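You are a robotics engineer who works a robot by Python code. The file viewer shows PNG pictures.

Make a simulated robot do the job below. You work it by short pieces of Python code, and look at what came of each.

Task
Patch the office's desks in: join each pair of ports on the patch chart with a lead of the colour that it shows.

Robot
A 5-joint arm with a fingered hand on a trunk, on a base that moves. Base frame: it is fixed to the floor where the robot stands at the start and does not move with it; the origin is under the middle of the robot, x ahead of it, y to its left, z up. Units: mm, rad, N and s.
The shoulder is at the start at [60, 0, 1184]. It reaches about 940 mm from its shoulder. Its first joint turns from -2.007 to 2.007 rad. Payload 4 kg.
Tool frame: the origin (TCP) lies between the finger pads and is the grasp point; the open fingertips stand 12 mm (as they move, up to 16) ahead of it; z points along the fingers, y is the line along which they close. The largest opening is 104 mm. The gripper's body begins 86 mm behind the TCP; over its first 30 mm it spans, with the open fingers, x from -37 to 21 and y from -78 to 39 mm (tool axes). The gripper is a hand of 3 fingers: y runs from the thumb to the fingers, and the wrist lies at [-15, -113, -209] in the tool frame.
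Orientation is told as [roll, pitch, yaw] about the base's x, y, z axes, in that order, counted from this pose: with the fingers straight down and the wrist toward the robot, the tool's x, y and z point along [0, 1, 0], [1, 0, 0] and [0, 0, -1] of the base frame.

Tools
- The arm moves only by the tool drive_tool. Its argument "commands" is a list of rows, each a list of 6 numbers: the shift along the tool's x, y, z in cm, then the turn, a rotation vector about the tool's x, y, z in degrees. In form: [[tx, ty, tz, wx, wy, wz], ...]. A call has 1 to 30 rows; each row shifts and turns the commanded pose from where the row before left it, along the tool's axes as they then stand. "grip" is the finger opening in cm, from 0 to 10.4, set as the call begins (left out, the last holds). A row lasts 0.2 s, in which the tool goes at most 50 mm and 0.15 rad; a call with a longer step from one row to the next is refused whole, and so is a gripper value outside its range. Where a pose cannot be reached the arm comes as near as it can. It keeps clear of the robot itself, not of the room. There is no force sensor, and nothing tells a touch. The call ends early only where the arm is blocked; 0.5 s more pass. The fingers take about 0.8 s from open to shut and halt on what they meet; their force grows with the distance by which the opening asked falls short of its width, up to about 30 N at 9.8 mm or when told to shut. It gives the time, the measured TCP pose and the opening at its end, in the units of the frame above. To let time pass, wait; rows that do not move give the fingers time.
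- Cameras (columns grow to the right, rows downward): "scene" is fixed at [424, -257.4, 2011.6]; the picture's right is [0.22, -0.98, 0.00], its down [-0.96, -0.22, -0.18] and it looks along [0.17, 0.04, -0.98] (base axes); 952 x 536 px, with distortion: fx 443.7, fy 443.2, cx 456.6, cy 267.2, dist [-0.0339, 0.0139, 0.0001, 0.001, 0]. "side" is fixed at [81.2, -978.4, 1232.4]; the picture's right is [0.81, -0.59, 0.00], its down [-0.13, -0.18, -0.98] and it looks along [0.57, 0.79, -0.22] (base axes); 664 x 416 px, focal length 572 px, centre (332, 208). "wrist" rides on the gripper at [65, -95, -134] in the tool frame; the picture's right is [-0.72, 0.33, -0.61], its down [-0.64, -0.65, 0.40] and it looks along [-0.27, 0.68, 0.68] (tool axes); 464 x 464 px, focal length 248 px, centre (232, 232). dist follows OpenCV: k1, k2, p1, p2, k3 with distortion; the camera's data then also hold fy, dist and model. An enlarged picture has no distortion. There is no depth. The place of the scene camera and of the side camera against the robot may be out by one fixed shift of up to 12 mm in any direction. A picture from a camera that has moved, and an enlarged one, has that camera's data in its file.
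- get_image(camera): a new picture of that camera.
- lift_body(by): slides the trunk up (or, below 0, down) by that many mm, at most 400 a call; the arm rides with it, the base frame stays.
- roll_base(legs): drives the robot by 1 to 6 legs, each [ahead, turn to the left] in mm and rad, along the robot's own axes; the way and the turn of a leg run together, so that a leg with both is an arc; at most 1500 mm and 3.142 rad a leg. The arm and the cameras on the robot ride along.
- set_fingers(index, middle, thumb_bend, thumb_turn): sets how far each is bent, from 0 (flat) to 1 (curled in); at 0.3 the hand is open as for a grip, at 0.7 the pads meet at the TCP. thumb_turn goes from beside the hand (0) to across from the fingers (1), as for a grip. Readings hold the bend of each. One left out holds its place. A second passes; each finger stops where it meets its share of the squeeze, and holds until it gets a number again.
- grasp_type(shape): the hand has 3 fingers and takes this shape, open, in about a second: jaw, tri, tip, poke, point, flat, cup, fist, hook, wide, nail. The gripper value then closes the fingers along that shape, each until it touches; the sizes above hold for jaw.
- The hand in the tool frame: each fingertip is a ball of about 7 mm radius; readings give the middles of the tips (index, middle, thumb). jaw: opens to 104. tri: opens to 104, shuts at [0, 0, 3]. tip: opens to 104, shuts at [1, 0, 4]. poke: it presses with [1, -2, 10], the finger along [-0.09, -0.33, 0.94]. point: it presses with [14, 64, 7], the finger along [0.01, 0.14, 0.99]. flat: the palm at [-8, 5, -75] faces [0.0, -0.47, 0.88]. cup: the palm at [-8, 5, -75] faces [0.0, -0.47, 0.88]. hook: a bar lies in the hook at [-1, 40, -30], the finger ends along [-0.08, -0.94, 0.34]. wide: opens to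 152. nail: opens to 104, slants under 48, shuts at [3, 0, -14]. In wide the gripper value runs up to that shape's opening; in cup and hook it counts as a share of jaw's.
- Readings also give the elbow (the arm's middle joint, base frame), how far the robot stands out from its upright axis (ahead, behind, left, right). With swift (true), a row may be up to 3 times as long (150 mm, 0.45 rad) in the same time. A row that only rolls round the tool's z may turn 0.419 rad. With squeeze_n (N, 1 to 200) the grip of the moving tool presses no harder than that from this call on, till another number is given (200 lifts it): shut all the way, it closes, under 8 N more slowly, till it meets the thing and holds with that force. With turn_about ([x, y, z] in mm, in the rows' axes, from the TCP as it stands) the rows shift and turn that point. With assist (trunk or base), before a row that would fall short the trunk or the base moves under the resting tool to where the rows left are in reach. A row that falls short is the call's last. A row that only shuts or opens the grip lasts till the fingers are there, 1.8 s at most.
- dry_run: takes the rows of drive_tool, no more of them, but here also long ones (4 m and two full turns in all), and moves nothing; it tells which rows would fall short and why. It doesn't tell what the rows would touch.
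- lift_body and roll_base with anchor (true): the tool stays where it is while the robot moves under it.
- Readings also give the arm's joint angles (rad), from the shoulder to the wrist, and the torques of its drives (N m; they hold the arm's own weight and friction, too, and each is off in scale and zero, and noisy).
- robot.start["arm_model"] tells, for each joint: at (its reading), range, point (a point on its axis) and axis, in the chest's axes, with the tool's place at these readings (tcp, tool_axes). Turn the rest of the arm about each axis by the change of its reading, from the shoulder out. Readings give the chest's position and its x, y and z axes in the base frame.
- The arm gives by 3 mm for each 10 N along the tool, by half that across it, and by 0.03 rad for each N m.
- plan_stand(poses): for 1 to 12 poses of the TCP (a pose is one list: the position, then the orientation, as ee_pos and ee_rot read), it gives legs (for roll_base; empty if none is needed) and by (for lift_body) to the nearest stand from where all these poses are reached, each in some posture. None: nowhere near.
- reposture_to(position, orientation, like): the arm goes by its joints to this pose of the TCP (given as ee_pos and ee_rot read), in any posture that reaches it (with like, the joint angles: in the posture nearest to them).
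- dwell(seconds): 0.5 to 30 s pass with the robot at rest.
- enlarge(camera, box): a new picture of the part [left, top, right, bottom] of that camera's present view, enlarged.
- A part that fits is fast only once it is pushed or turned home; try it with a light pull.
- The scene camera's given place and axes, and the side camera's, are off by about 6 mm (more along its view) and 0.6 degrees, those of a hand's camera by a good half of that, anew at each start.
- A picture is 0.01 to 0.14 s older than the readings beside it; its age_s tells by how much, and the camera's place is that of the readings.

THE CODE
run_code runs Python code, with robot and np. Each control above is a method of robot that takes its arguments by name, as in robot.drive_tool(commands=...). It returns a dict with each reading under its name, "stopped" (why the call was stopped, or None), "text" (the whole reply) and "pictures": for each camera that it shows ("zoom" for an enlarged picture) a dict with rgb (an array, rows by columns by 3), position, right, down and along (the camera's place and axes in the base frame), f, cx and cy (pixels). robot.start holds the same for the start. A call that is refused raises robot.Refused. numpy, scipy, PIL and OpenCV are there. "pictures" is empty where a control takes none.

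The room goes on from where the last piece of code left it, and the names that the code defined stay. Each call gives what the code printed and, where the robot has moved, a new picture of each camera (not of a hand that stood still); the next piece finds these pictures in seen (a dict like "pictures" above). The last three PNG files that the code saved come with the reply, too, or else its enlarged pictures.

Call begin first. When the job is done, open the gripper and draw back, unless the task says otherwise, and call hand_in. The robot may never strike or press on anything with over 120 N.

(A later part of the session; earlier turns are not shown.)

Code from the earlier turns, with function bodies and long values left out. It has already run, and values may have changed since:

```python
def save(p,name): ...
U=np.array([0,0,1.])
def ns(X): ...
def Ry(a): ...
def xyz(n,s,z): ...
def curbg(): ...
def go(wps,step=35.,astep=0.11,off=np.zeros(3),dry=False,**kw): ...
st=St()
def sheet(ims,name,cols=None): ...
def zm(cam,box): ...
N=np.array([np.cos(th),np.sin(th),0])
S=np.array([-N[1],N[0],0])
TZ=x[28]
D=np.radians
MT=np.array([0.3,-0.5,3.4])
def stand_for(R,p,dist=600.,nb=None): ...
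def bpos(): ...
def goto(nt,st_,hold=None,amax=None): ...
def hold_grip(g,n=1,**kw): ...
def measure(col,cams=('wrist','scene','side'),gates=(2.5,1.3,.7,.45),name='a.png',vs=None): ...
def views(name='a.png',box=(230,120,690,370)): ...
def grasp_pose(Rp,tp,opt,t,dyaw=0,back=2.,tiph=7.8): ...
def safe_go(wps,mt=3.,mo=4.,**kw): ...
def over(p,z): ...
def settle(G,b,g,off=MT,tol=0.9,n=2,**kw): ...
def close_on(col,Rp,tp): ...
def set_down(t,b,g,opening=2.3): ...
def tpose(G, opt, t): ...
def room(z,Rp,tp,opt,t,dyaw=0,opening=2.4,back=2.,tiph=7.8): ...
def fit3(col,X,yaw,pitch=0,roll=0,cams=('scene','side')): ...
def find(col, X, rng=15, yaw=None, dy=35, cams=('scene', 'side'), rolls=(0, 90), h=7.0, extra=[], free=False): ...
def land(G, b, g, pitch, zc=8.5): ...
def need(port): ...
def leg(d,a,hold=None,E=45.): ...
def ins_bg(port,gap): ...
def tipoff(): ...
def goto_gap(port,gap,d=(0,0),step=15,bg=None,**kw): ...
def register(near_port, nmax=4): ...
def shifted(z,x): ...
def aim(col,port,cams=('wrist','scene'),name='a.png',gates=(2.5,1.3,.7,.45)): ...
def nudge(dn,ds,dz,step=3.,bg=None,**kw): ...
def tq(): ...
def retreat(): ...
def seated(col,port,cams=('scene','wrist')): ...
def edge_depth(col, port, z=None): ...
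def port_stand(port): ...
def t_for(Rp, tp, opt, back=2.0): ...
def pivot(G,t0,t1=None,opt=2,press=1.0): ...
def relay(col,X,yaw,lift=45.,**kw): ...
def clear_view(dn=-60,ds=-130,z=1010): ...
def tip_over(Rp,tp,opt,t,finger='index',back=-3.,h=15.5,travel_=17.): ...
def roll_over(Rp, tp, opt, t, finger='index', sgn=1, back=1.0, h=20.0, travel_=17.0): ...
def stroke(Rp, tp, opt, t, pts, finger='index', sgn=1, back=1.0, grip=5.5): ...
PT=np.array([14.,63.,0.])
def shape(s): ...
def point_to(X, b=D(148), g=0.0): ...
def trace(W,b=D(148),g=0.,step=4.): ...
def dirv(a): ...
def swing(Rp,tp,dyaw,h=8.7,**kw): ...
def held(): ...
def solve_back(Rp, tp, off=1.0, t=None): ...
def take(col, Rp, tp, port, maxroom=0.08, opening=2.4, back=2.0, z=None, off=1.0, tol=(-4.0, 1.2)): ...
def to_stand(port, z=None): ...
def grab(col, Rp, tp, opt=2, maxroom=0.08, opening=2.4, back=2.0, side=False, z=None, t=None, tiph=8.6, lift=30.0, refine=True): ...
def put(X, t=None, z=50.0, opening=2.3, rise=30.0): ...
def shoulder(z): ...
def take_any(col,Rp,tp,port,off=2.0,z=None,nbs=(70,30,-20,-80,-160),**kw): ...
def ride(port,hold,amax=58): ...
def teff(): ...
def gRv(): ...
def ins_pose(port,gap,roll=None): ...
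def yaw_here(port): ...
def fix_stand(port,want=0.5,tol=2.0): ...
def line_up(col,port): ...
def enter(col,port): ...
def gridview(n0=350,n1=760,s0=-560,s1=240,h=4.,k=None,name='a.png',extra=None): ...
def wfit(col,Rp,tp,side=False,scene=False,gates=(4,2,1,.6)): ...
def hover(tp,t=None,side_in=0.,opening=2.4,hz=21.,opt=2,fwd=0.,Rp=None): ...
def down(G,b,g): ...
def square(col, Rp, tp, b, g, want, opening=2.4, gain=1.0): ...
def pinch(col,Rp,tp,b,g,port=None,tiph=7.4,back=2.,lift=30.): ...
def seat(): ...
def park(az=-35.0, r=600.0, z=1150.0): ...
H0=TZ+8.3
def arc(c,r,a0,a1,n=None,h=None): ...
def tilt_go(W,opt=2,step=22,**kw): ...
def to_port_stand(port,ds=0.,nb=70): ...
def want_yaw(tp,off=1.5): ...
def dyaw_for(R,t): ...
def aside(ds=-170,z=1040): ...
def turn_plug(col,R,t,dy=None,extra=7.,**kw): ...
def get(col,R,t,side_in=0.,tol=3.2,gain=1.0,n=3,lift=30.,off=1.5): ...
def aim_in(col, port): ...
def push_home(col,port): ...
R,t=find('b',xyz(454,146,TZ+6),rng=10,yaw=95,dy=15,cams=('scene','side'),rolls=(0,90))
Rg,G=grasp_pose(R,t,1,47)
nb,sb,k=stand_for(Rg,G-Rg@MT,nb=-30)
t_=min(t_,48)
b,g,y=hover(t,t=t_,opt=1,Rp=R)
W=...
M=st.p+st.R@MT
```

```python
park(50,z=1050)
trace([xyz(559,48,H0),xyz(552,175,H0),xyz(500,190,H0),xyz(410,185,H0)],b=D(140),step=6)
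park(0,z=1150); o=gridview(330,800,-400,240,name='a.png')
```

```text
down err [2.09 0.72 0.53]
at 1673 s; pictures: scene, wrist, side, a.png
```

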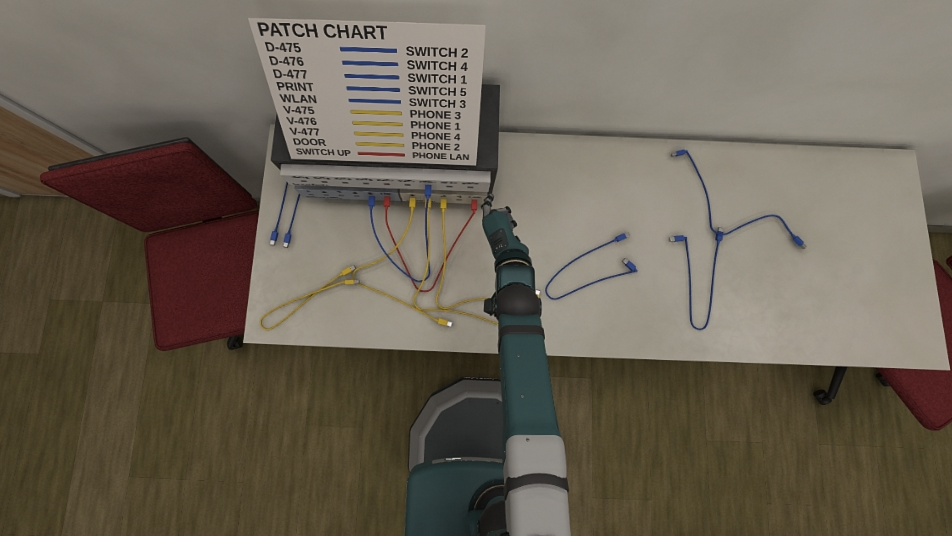

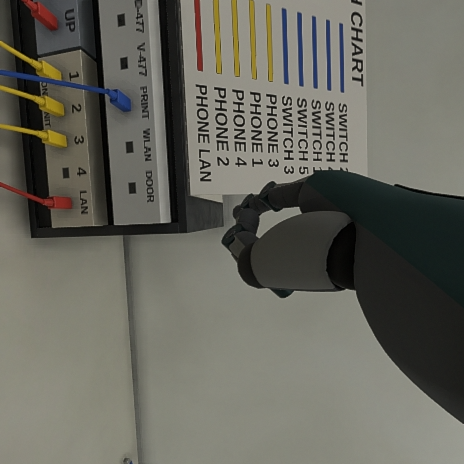

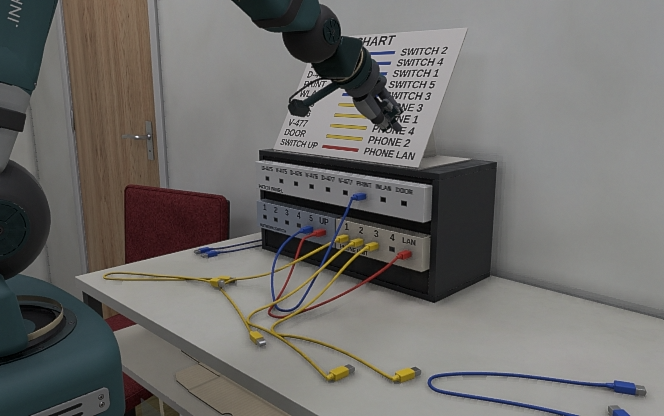

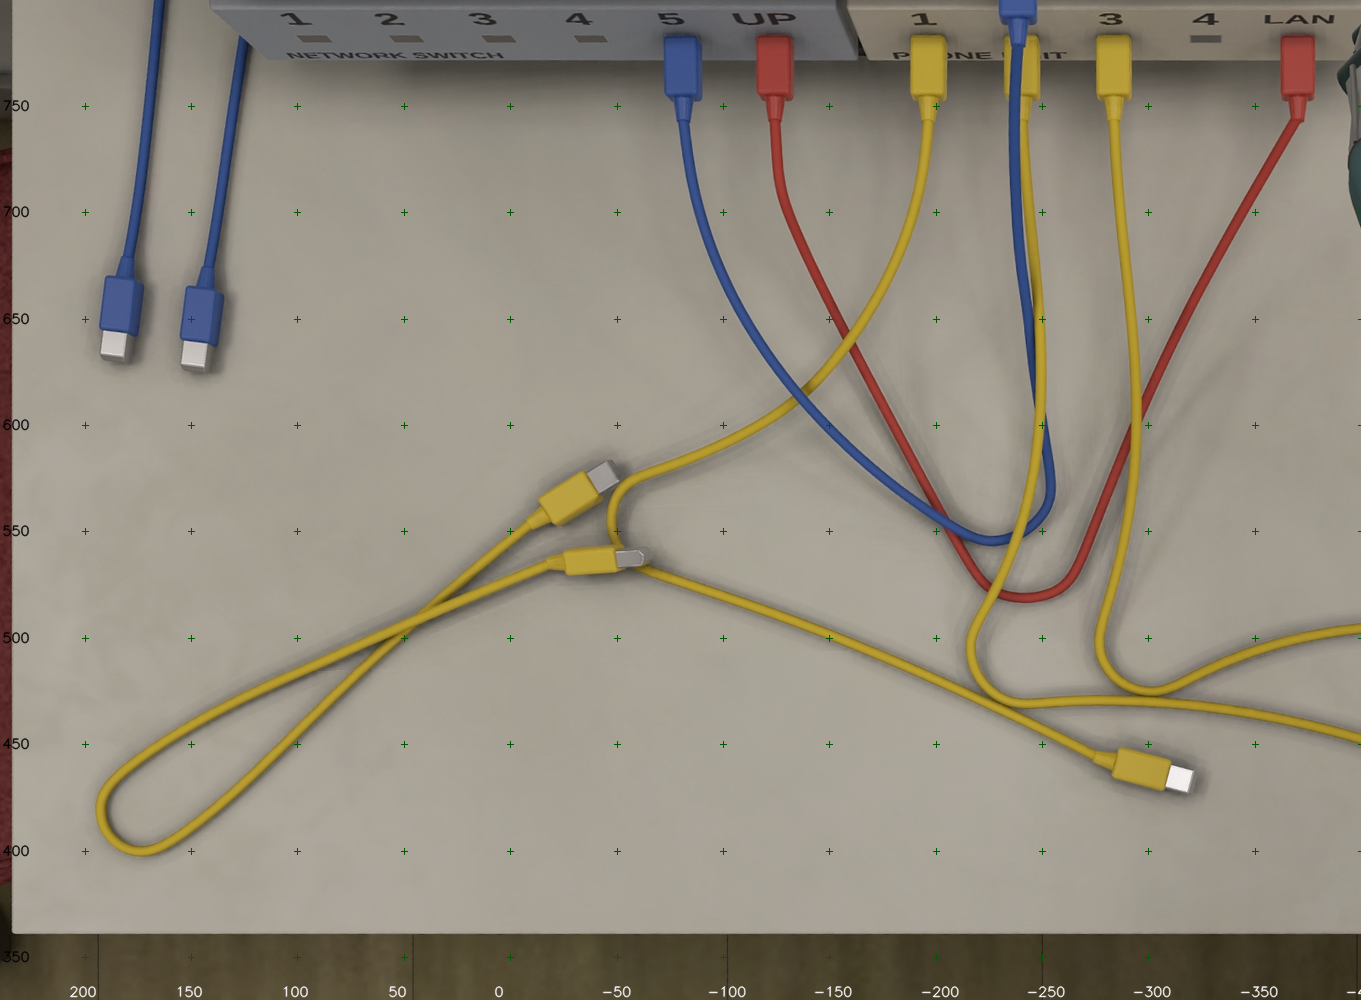

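```python
park(40,z=1050)
trace([xyz(541,-11,H0),xyz(570,20,H0),xyz(598,62,H0)],b=D(142),step=5)
park(0,z=1150)
R,t=find('y',xyz(625,30,TZ+6),rng=30,yaw=-30,dy=30,cams=('scene','side'),rolls=(0,90),free=True)
o=gridview(330,800,-400,240,name='a.png'); sheet(st.fims,'b.png'); print('P1 edge',edge_depth('y','P1')[0])
```

```text
down err [0.51 0.17 1.58]
found y [610.94  57.99 824.94] ypr [-43.72  -0.22  -9.28] det 0.56 n [23, 52] score 46
P1 edge 0.09999999999994458
at 1695 s; pictures: scene, wrist, side, a.png, b.png
```

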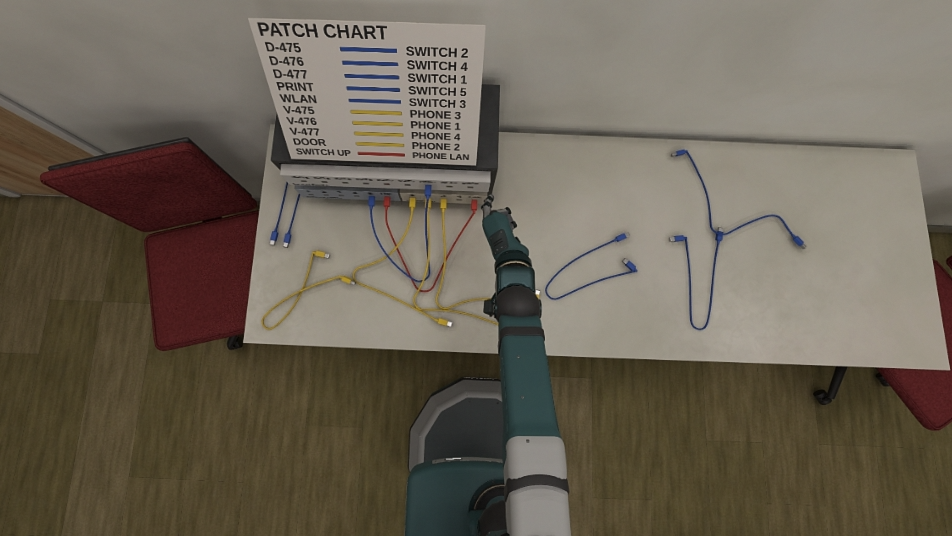

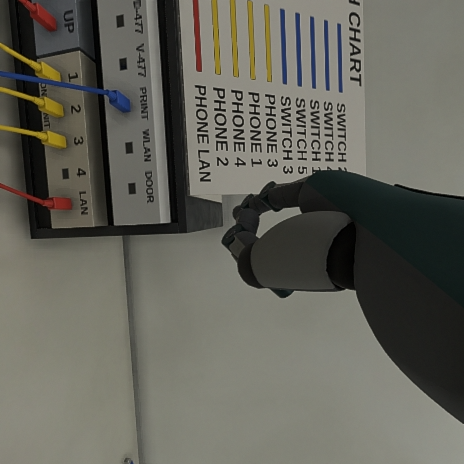

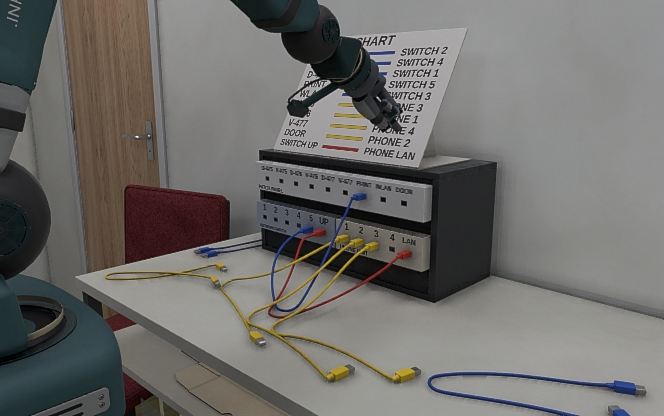

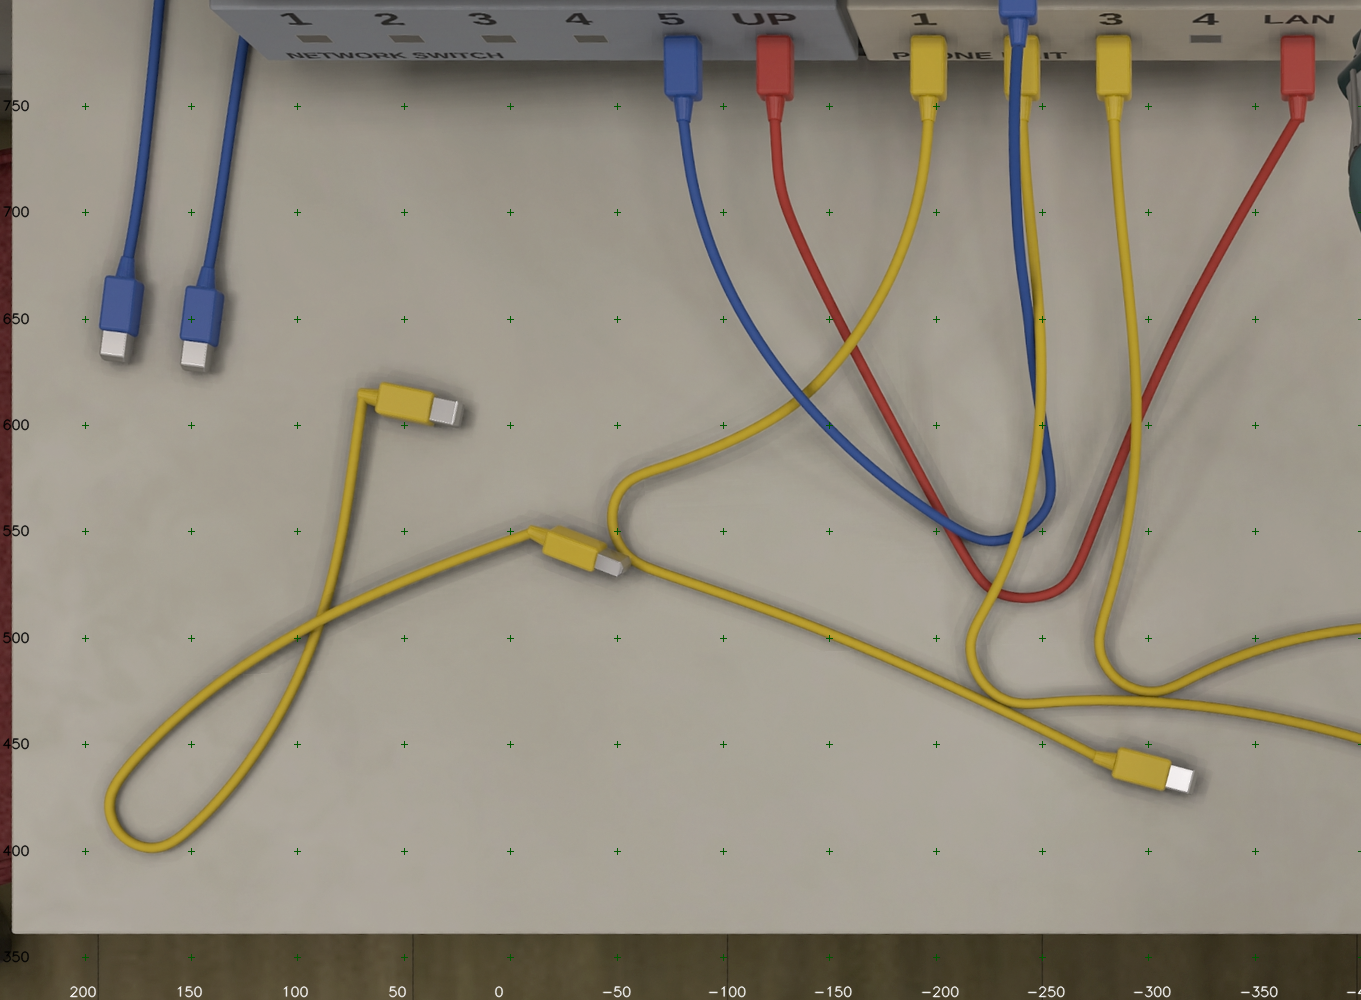

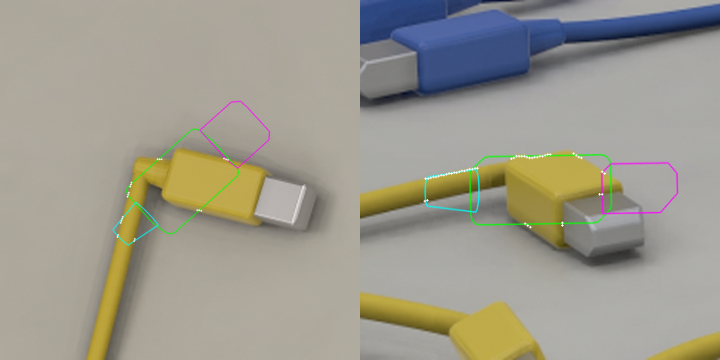

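```python
leg(28,0)
R,t=find('y',xyz(610,50,TZ+6),rng=10,yaw=-100,dy=15,cams=('scene','side'),rolls=(0,90))
R,t=turn_plug('y',R,t,extra=14,b=D(140)); print(want_yaw(t)); sheet(st.fims,'a.png')
```

```text
found y [609.81  48.07 825.6 ] ypr [-101.7    -0.04    0.59] det 0.90 n [153, 121] score 229
swing by 103
down err [ 0.3  -1.33  2.28]
found y [636.28  78.31 825.91] ypr [-0.2   3.78 -1.53] det 0.91 n [161] score 150
1.857556153162003
at 1717 s; pictures: scene, wrist, side, a.png
```

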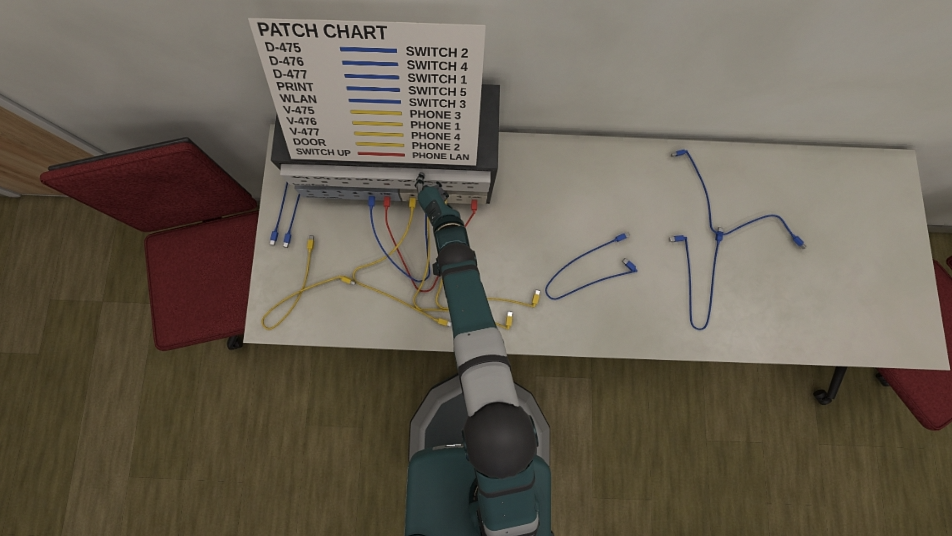

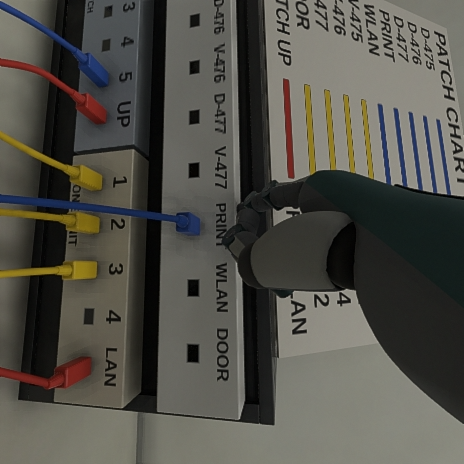

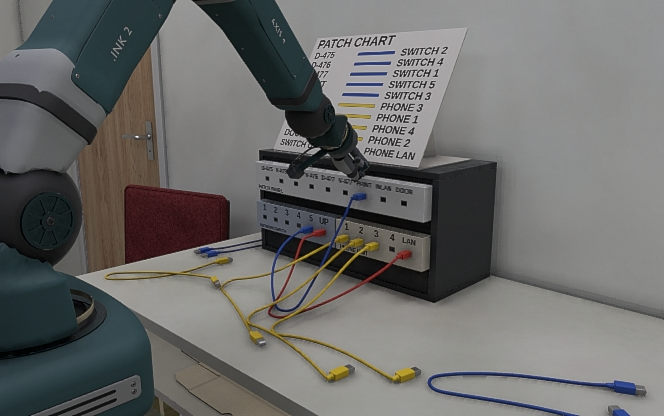

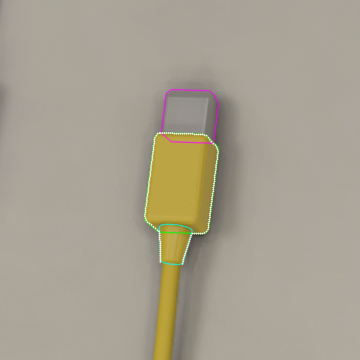

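```python
lib23='''
def pull_in(X,nmax=625.):
    if X@N>nmax and -540<X@S<240:
        v=(X-st.sh)*[1,1,0]; X=X-v*(X@N-nmax)/(v@N)
    return X
def rise():
    M=st.p+st.R@MT
    if M@N>640 and -540<M@S<240:
        if M[2]<TZ+60: go([(over(M,TZ+60)-N*10,None,None)],off=MT,step=15); M=st.p+st.R@MT
        go([(over(M-N*max(0,M@N-625),max(M[2]+30,TZ+130)),None,None)],off=MT,step=25); M=st.p+st.R@MT
    if M[2]<1060: go([(over(M,1060),None,None)],off=MT)
def park(az=-35.,r=600.,z=1150.):
    rise(); M=st.p+st.R@MT; v=(M-st.sh)*[1,1,0]; a0=np.arctan2(v@S,v@N); n=max(2,int(abs(D(az)-a0)/0.25)+1)
    safe_go([(pull_in(over(st.sh+r*dirv(a),max(z,1090))),D(118),D(-45)) for a in np.linspace(a0,D(az),n)],off=MT)
def transit(A,b,g,off,grip=None):
    # to a point high over the table, round the shoulder
    kw={} if grip is None else dict(grip=grip); rise(); M=st.p+st.R@off; A=pull_in(A); _,b0,g0=curbg()
    v0=(M-st.sh)*[1,1,0]; v1=(A-st.sh)*[1,1,0]; a0,a1=np.arctan2(v0@S,v0@N),np.arctan2(v1@S,v1@N); n=int(abs(a1-a0)/0.3)+1
    W=[(pull_in(over(st.sh+((1-u)*np.linalg.norm(v0)+u*np.linalg.norm(v1))*dirv(a0+u*(a1-a0)),(1-u)*M[2]+u*A[2])),b0+u*(b-b0),g0+u*(g-g0)) for u in np.linspace(0,1,n+1)[1:]]
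    safe_go(W,off=off,**kw)
def approach(G,b,g,hz=30.,grip=2.4,high=None):
    M=st.p+st.R@MT; H=G+U*hz; _,b0,g0=curbg()
    if np.linalg.norm((M-H)[:2])>60 or abs(b-b0)+abs(g-g0)>0.5:
        transit(over(G,high or 1050),b,g,MT,grip); safe_go([(G+U*max(hz,70),b,g)],off=MT,grip=grip)
    safe_go([(H,b,g)],off=MT,grip=grip,step=20)
def point_to(X,b=D(148),g=0.):
    M=st.p+st.R@MT
    if st.r['shape']!='point': rise(); shape('point')
    if np.linalg.norm((st.p+st.R@PT-X)[:2])>70: transit(over(X,1040),b,g,PT)
    safe_go([(X+U*70,b,g),(X+U*30,b,g)],off=PT,step=25); settle(X+U*30,b,g,off=PT,n=1,tol=1.0)
'''
exec(lib23)
go([(st.p-N*90+U*40,None,None)],step=20); shoulder(1060)
get('y',R,t); print(st.tips)
```

```text
hand yaw 0.4
wfit [638.16  80.36 826.2 ] [-1.56  3.92  0.35] [166]
down err [-0.35 -0.78  2.27]
plug [635.2  80.7 857.4] ypr [-1.3  4.1 -3.2] in tool [2.1 1.  4.4] ([77, 65], [0.14, 0.09])
seat: along 0.9, over the middle 2.5, skew -1.9, t_eff 56.4
[[ -0.8  14.1   4.4]
 [ -7.1  -1.7 -59.1]
 [ -0.2 -10.8   3.1]]
at 1731 s; pictures: scene, wrist, side, b.png
```

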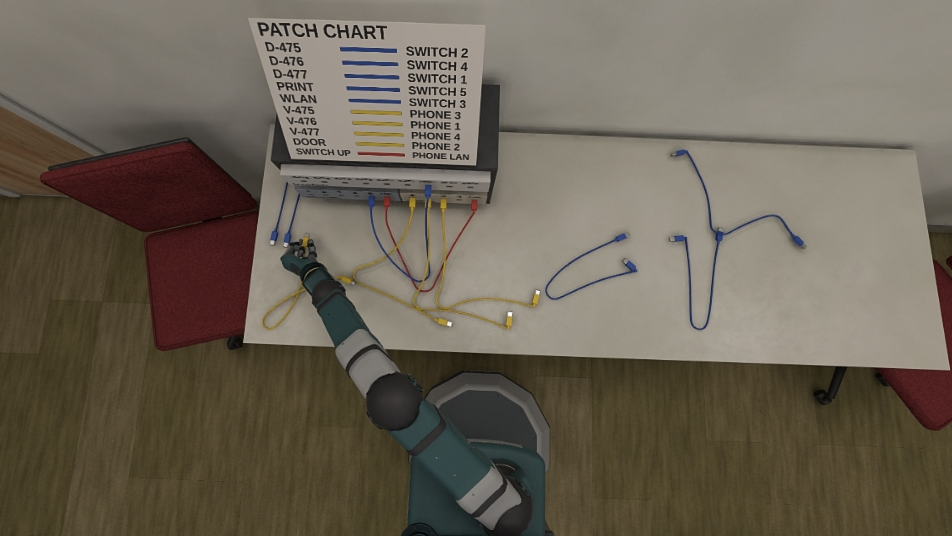

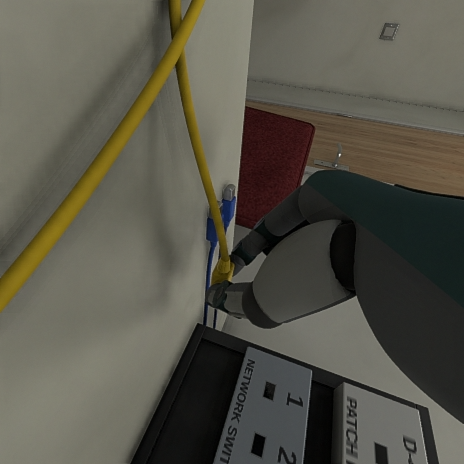

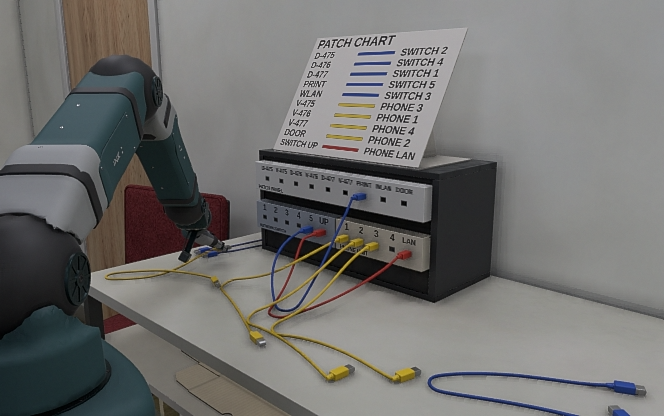

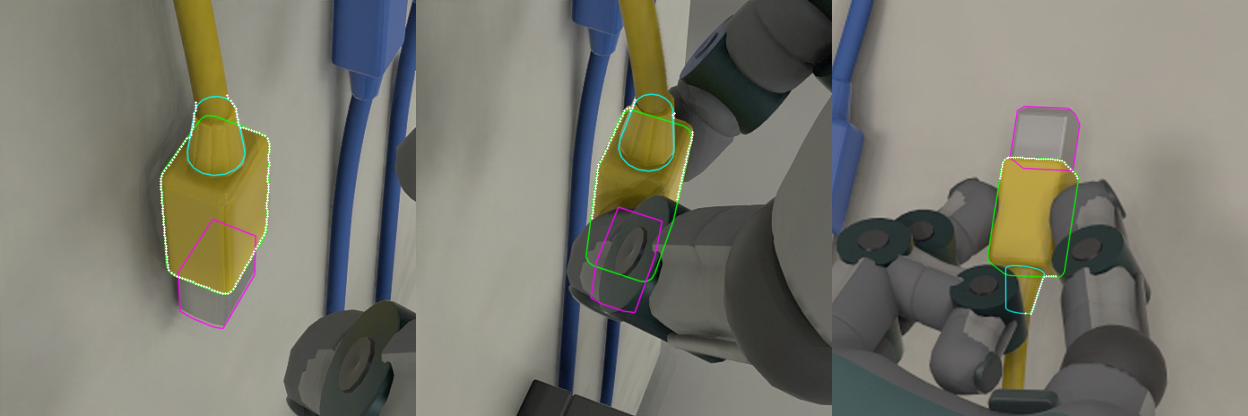

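```python
M=st.p+st.R@MT; go([(over(M,TZ+14),None,None)],off=MT,step=6); go([(over(M,TZ+9),None,None)],off=MT,step=3); hold_grip(2.4,2); st.holding=False
st.pims=[]; R,t=wfit('y',R,t,scene=True); b,g,y=tpose(t,2,49); print(y)
go([(over(t-2*R[:,0],TZ+11),b,g)],off=MT,step=3); pinch('y',R,t,b,g,tiph=6.6); sheet(st.pims,'b.png'); print(st.tips)
```

```text
wfit [635.28  80.6  827.21] [-1.24  4.78 -2.07] [123, 134]
-0.7473995960503178
err [ 0.36  0.99 -1.06]
plug [636.5  79.1 853.1] ypr [-2.6  2.3 -3.7] in tool [-0.6 -1.1  7.4] ([68, 100], [0.17, 0.11])
seat: along -3.3, over the middle 1.5, skew -1.8, t_eff 51.1
[[  0.6  11.3   4.9]
 [ -9.2  -2.7 -56.4]
 [  0.  -13.    2.9]]
at 1739 s; pictures: scene, wrist, side, b.png
```

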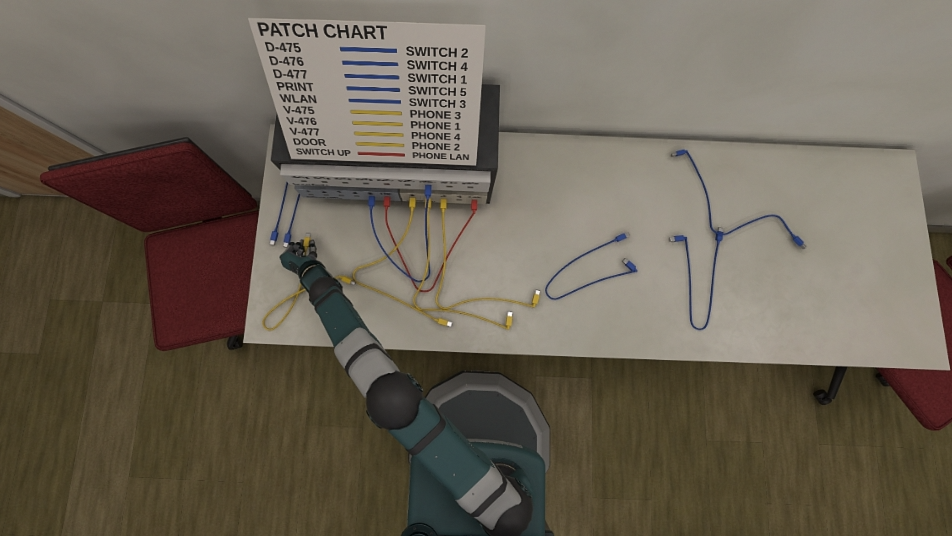

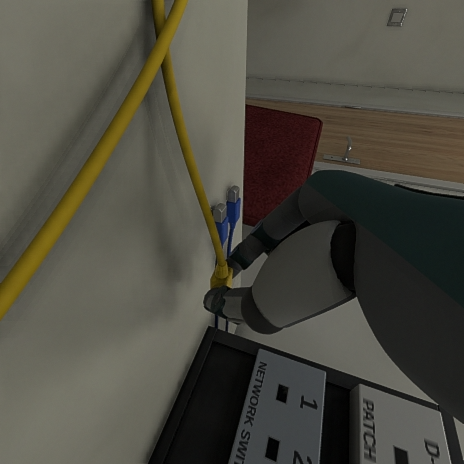

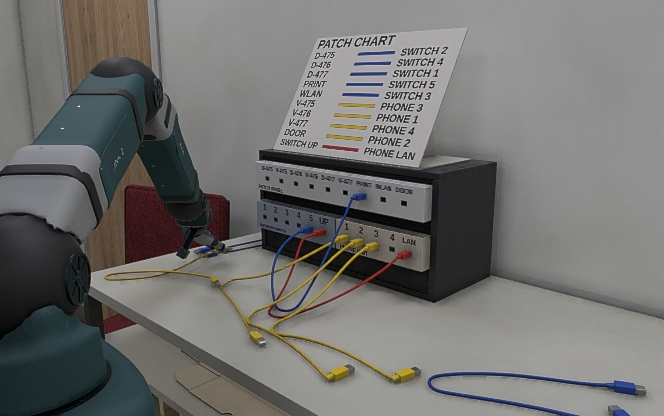

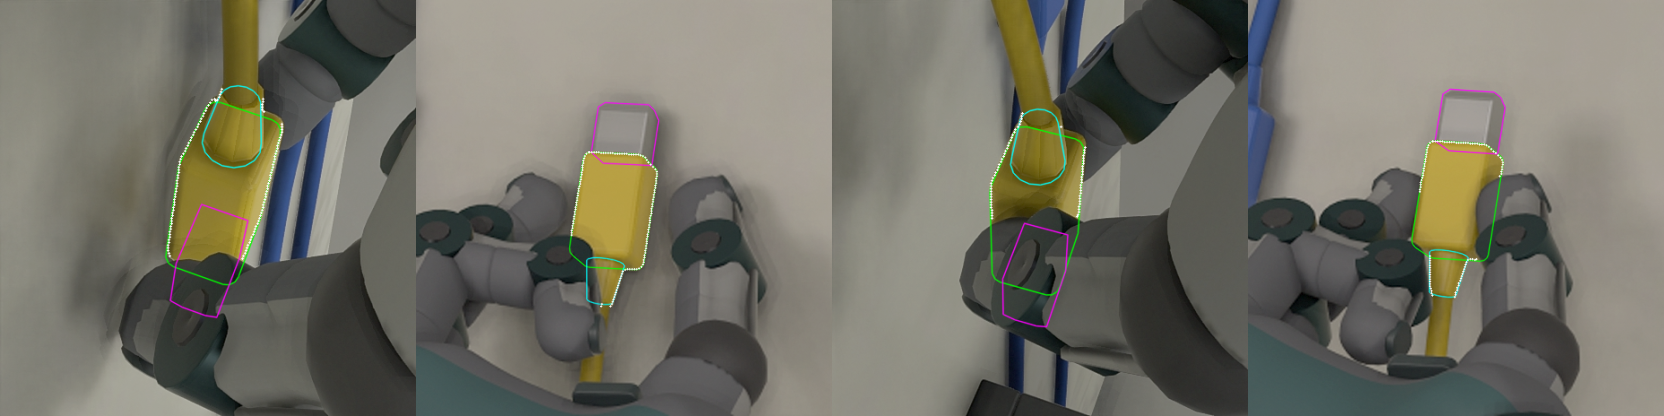

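```python
tilt_go([(605,90,110,66),(575,90,210,86),(565,70,330,103),(560,30,620,118)],step=24)
measure('y',cams=('wrist',),name='b.png'); seat(); print(st.tips[[0,2]]); save(zm('side',(60,60,480,323)),'c.png')
```

```text
plug [ 563.1   28.4 1440.3] ypr [ -5.4 -68.   10.7] in tool [ 0.4 -1.   5.5] ([69], [0.16])
seat: along -1.5, over the middle 0.7, skew -4.3, t_eff 49.6
[[  0.6  11.3   4.9]
 [  1.1 -14.2   2.7]]
at 1745 s; pictures: scene, wrist, side, b.png, c.png
```

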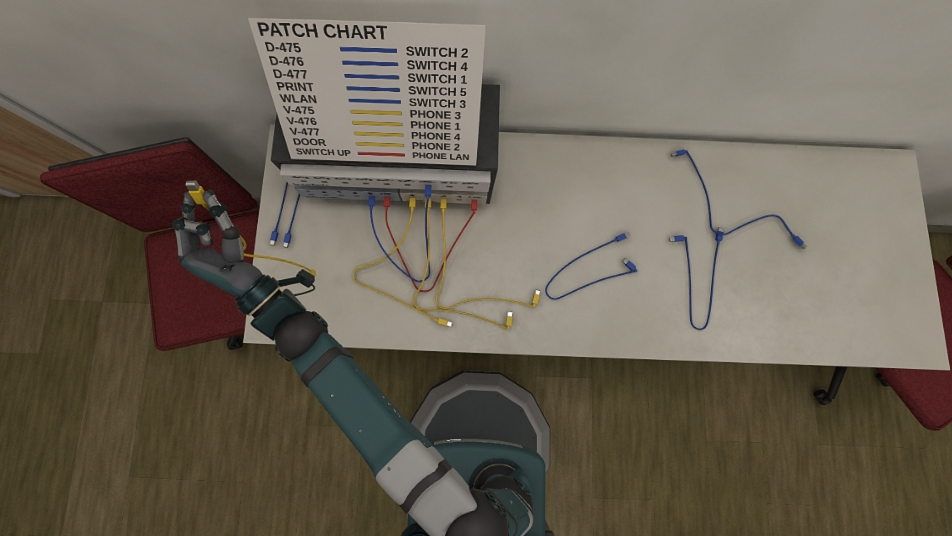

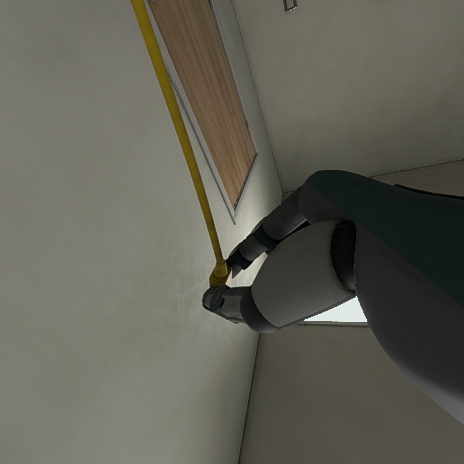

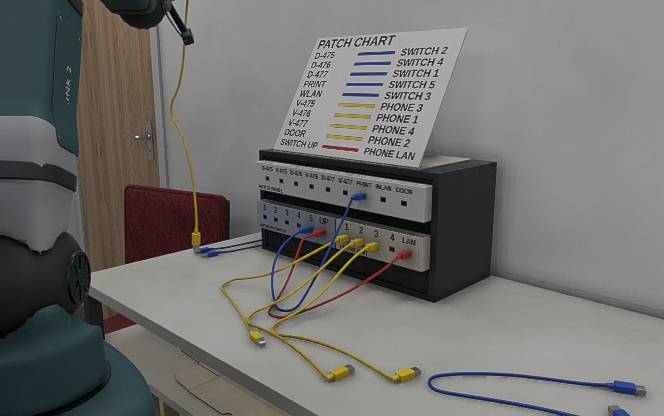

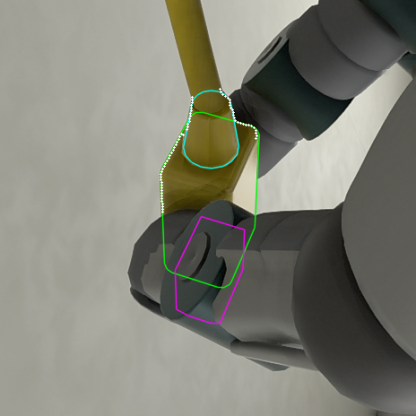

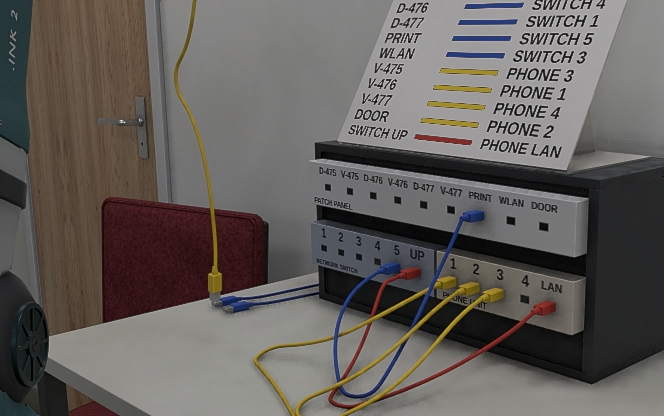

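```python
tilt_go([(550,0,670,118),(545,-150,670,118),(550,-350,670,118),(620,-520,660,118),(810,-625,620,118),(815,-630,540,118),(690,-540,400,108),(590,-480,270,92),(610,-410,170,72)],step=28)
measure('y',cams=('wrist',),name='b.png'); seat(); print(st.tips[[0,2]]); z=views('a.png',(370,160,680,335))
```

```text
Traceback (most recent call last):
  File "code146", line 1, in <module>
    tilt_go([(550,0,670,118),(545,-150,670,118),(550,-350,670,118),(620,-520,660,118),(810,-625,620,118),(815,-630,540,118),(690,-540,400,108),(590,-480,270,92),(610,-410,170,72)],step=28)
    ~~~~~~~^^^^^^^^^^^^^^^^^^^^^^^^^^^^^^^^^^^^^^^^^^^^^^^^^^^^^^^^^^^^^^^^^^^^^^^^^^^^^^^^^^^^^^^^^^^^^^^^^^^^^^^^^^^^^^^^^^^^^^^^^^^^^^^^^^^^^^^^^^^^^^^^^^^^^^^^^^^^^^^^^^^^^^^^^^^^^^^^^
RuntimeError: out of reach at [ 545.83 -293.95 1488.58] q=[-0.37 -0.31  0.    1.97  0.   -0.47 -1.88] D=447
at 1745 s; pictures: none, as the robot has not moved
```

```python
shoulder(1230)
tilt_go([(555,0,670,118),(560,-150,670,118),(565,-350,670,118),(620,-520,660,118),(810,-625,620,118),(815,-630,540,118),(700,-540,400,108),(610,-480,270,90),(620,-410,170,70)],step=28)
measure('y',cams=('wrist',),name='b.png'); seat(); print(st.tips[[0,2]]); z=views('a.png',(370,160,680,335))
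```

```text
plug [ 620.1 -409.6  989.3] ypr [-39.1 -23.7  -0.1] in tool [ 1.3 -0.7  5. ] ([100], [0.13])
seat: along 0.0, over the middle 0.7, skew -6.5, t_eff 45.9
[[  0.6  12.2   5.3]
 [  0.8 -13.4   3.7]]
at 1764 s; pictures: scene, wrist, side, b.png, a.png
```

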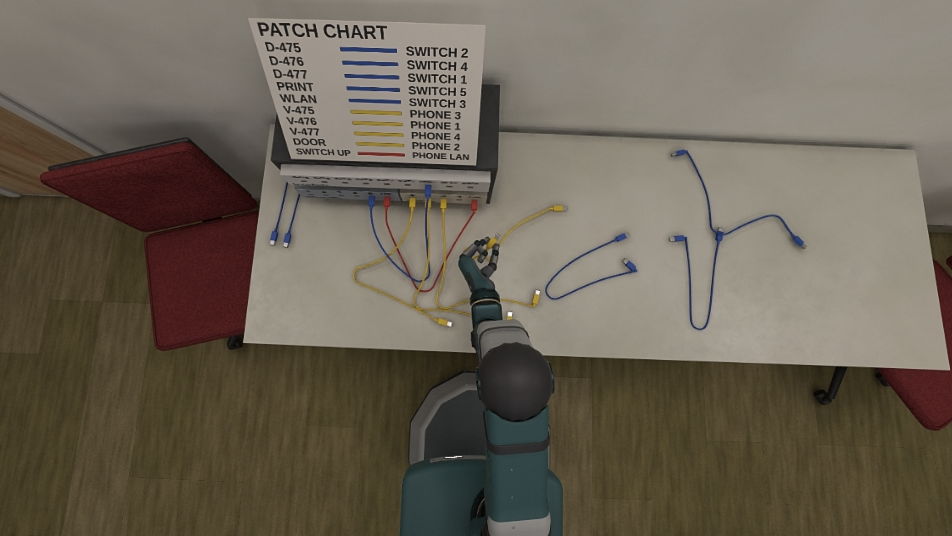

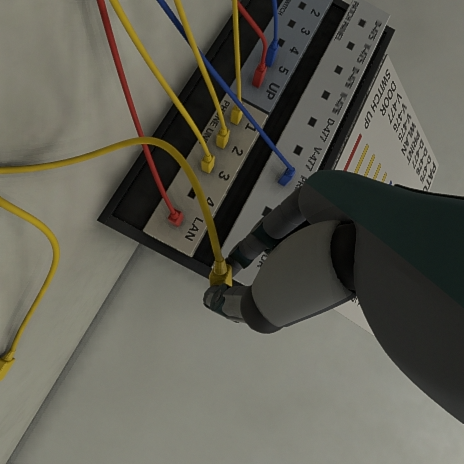

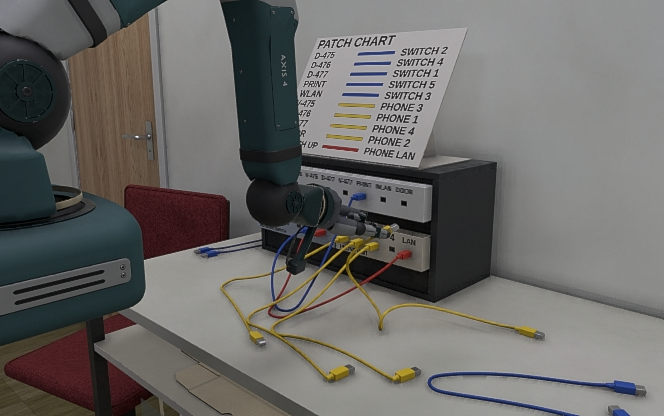

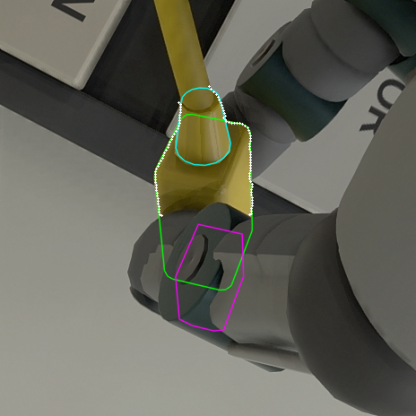

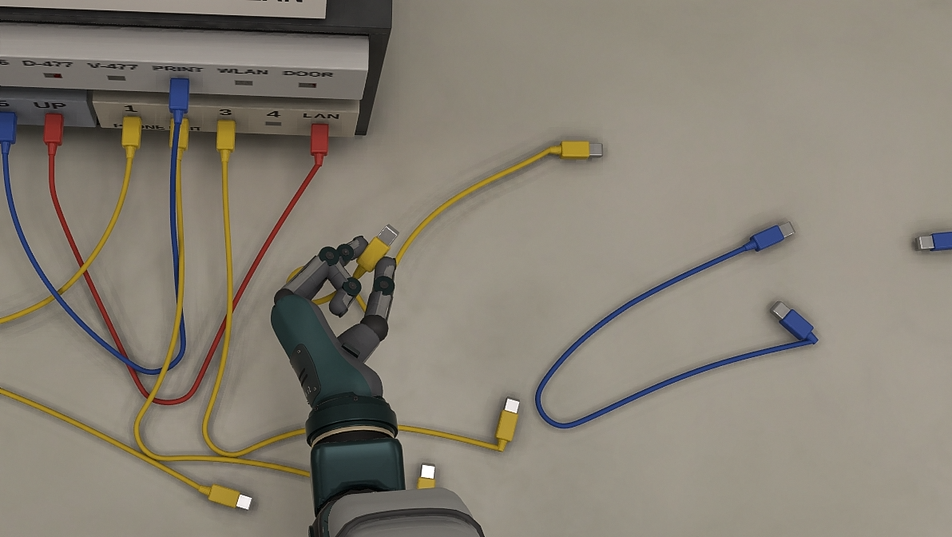

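```python
goto(70,-893,hold=st.p.copy(),amax=D(64)); print(bpos(),held())
tilt_go([(660,-350,140,56)],step=18)
measure('y',cams=('wrist','scene'),name='b.png'); seat(); print(yaw_here('P4'))
```

```text
(np.float64(68.18765423839184), np.float64(-892.098505664854), np.float64(-0.012663165562756706)) True
plug [ 661.3 -349.7  957.4] ypr [  1.8 -13.    0.2] in tool [1.6 0.2 6. ] ([23, 67], [0.28, 0.12])
seat: along -0.4, over the middle 2.7, skew -3.8, t_eff 43.0
(np.float64(-2.307934140178271), np.float64(659.3739659162619))
at 1849 s; pictures: scene, wrist, side, b.png
```

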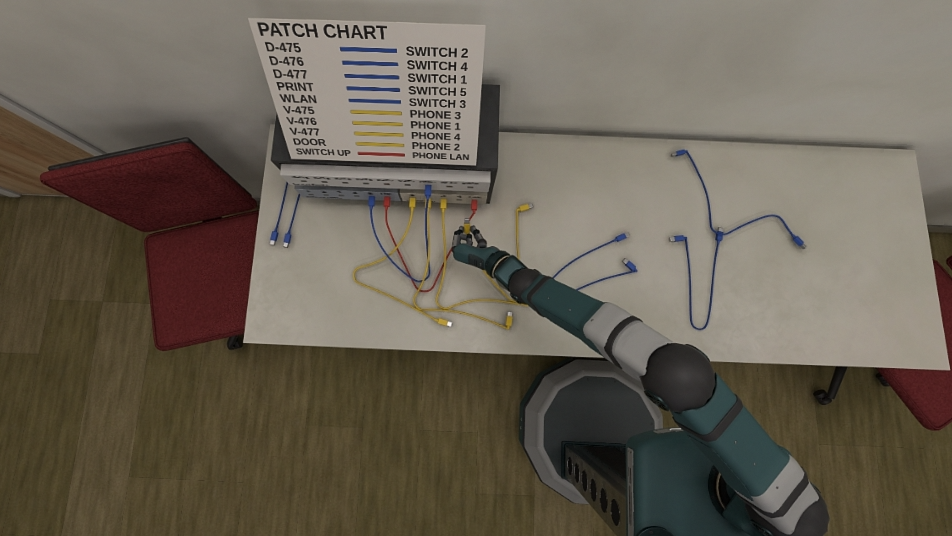

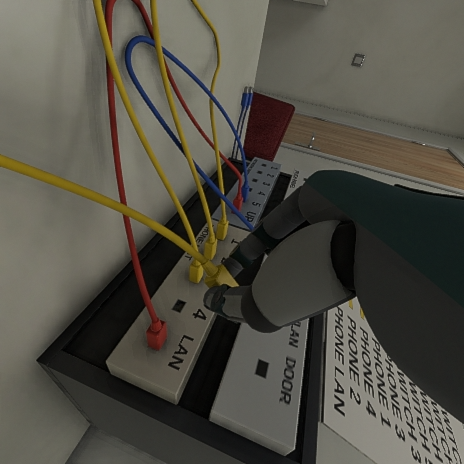

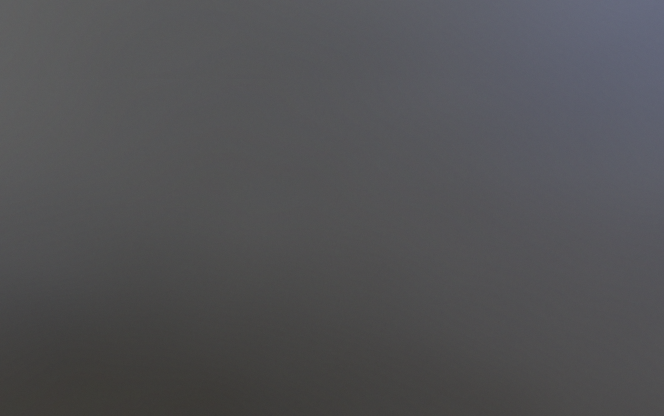

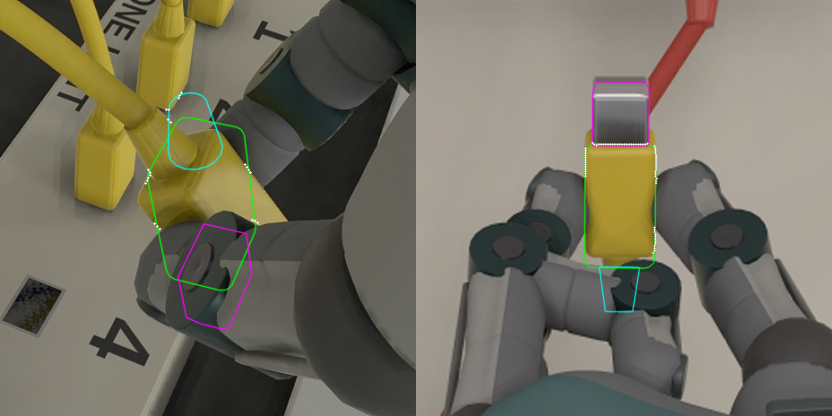

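```python
Q=Ry(D(-30)); st.gt=MT+Q@(st.gt-MT); st.gR=Q@st.gR if False else st.gR@Ry(D(-30)*np.sign((st.R@st.gR)[2,2]))
measure('y',cams=('wrist','scene'),name='b.png',gates=(5,3,1.5,.8,.45)); seat()
te=teff(); tl=max(te+6,14); print(tl)
tilt_go([(655,-420,120,(56+tl)/2),(665,-450,60,tl),(675,-450,22,tl)],step=14)
M=st.p+st.R@MT; go([(over(M,TZ+11),None,None)],off=MT,step=4)
hold_grip(2.6,2); go([(st.p+U*40,None,None)],step=10); st.holding=False
park(-10,z=1120); o=gridview(340,860,-860,-120,name='a.png')
```

```text
plug [ 663.5 -349.6  960. ] ypr [  3.  -39.2  -0.8] in tool [-1.7  0.1  6.4] ([87, 101], [0.27, 0.09])
seat: along -2.5, over the middle 2.0, skew -2.2, t_eff 16.8
22.751003442020874
at 1864 s; pictures: scene, wrist, side, b.png, a.png
```

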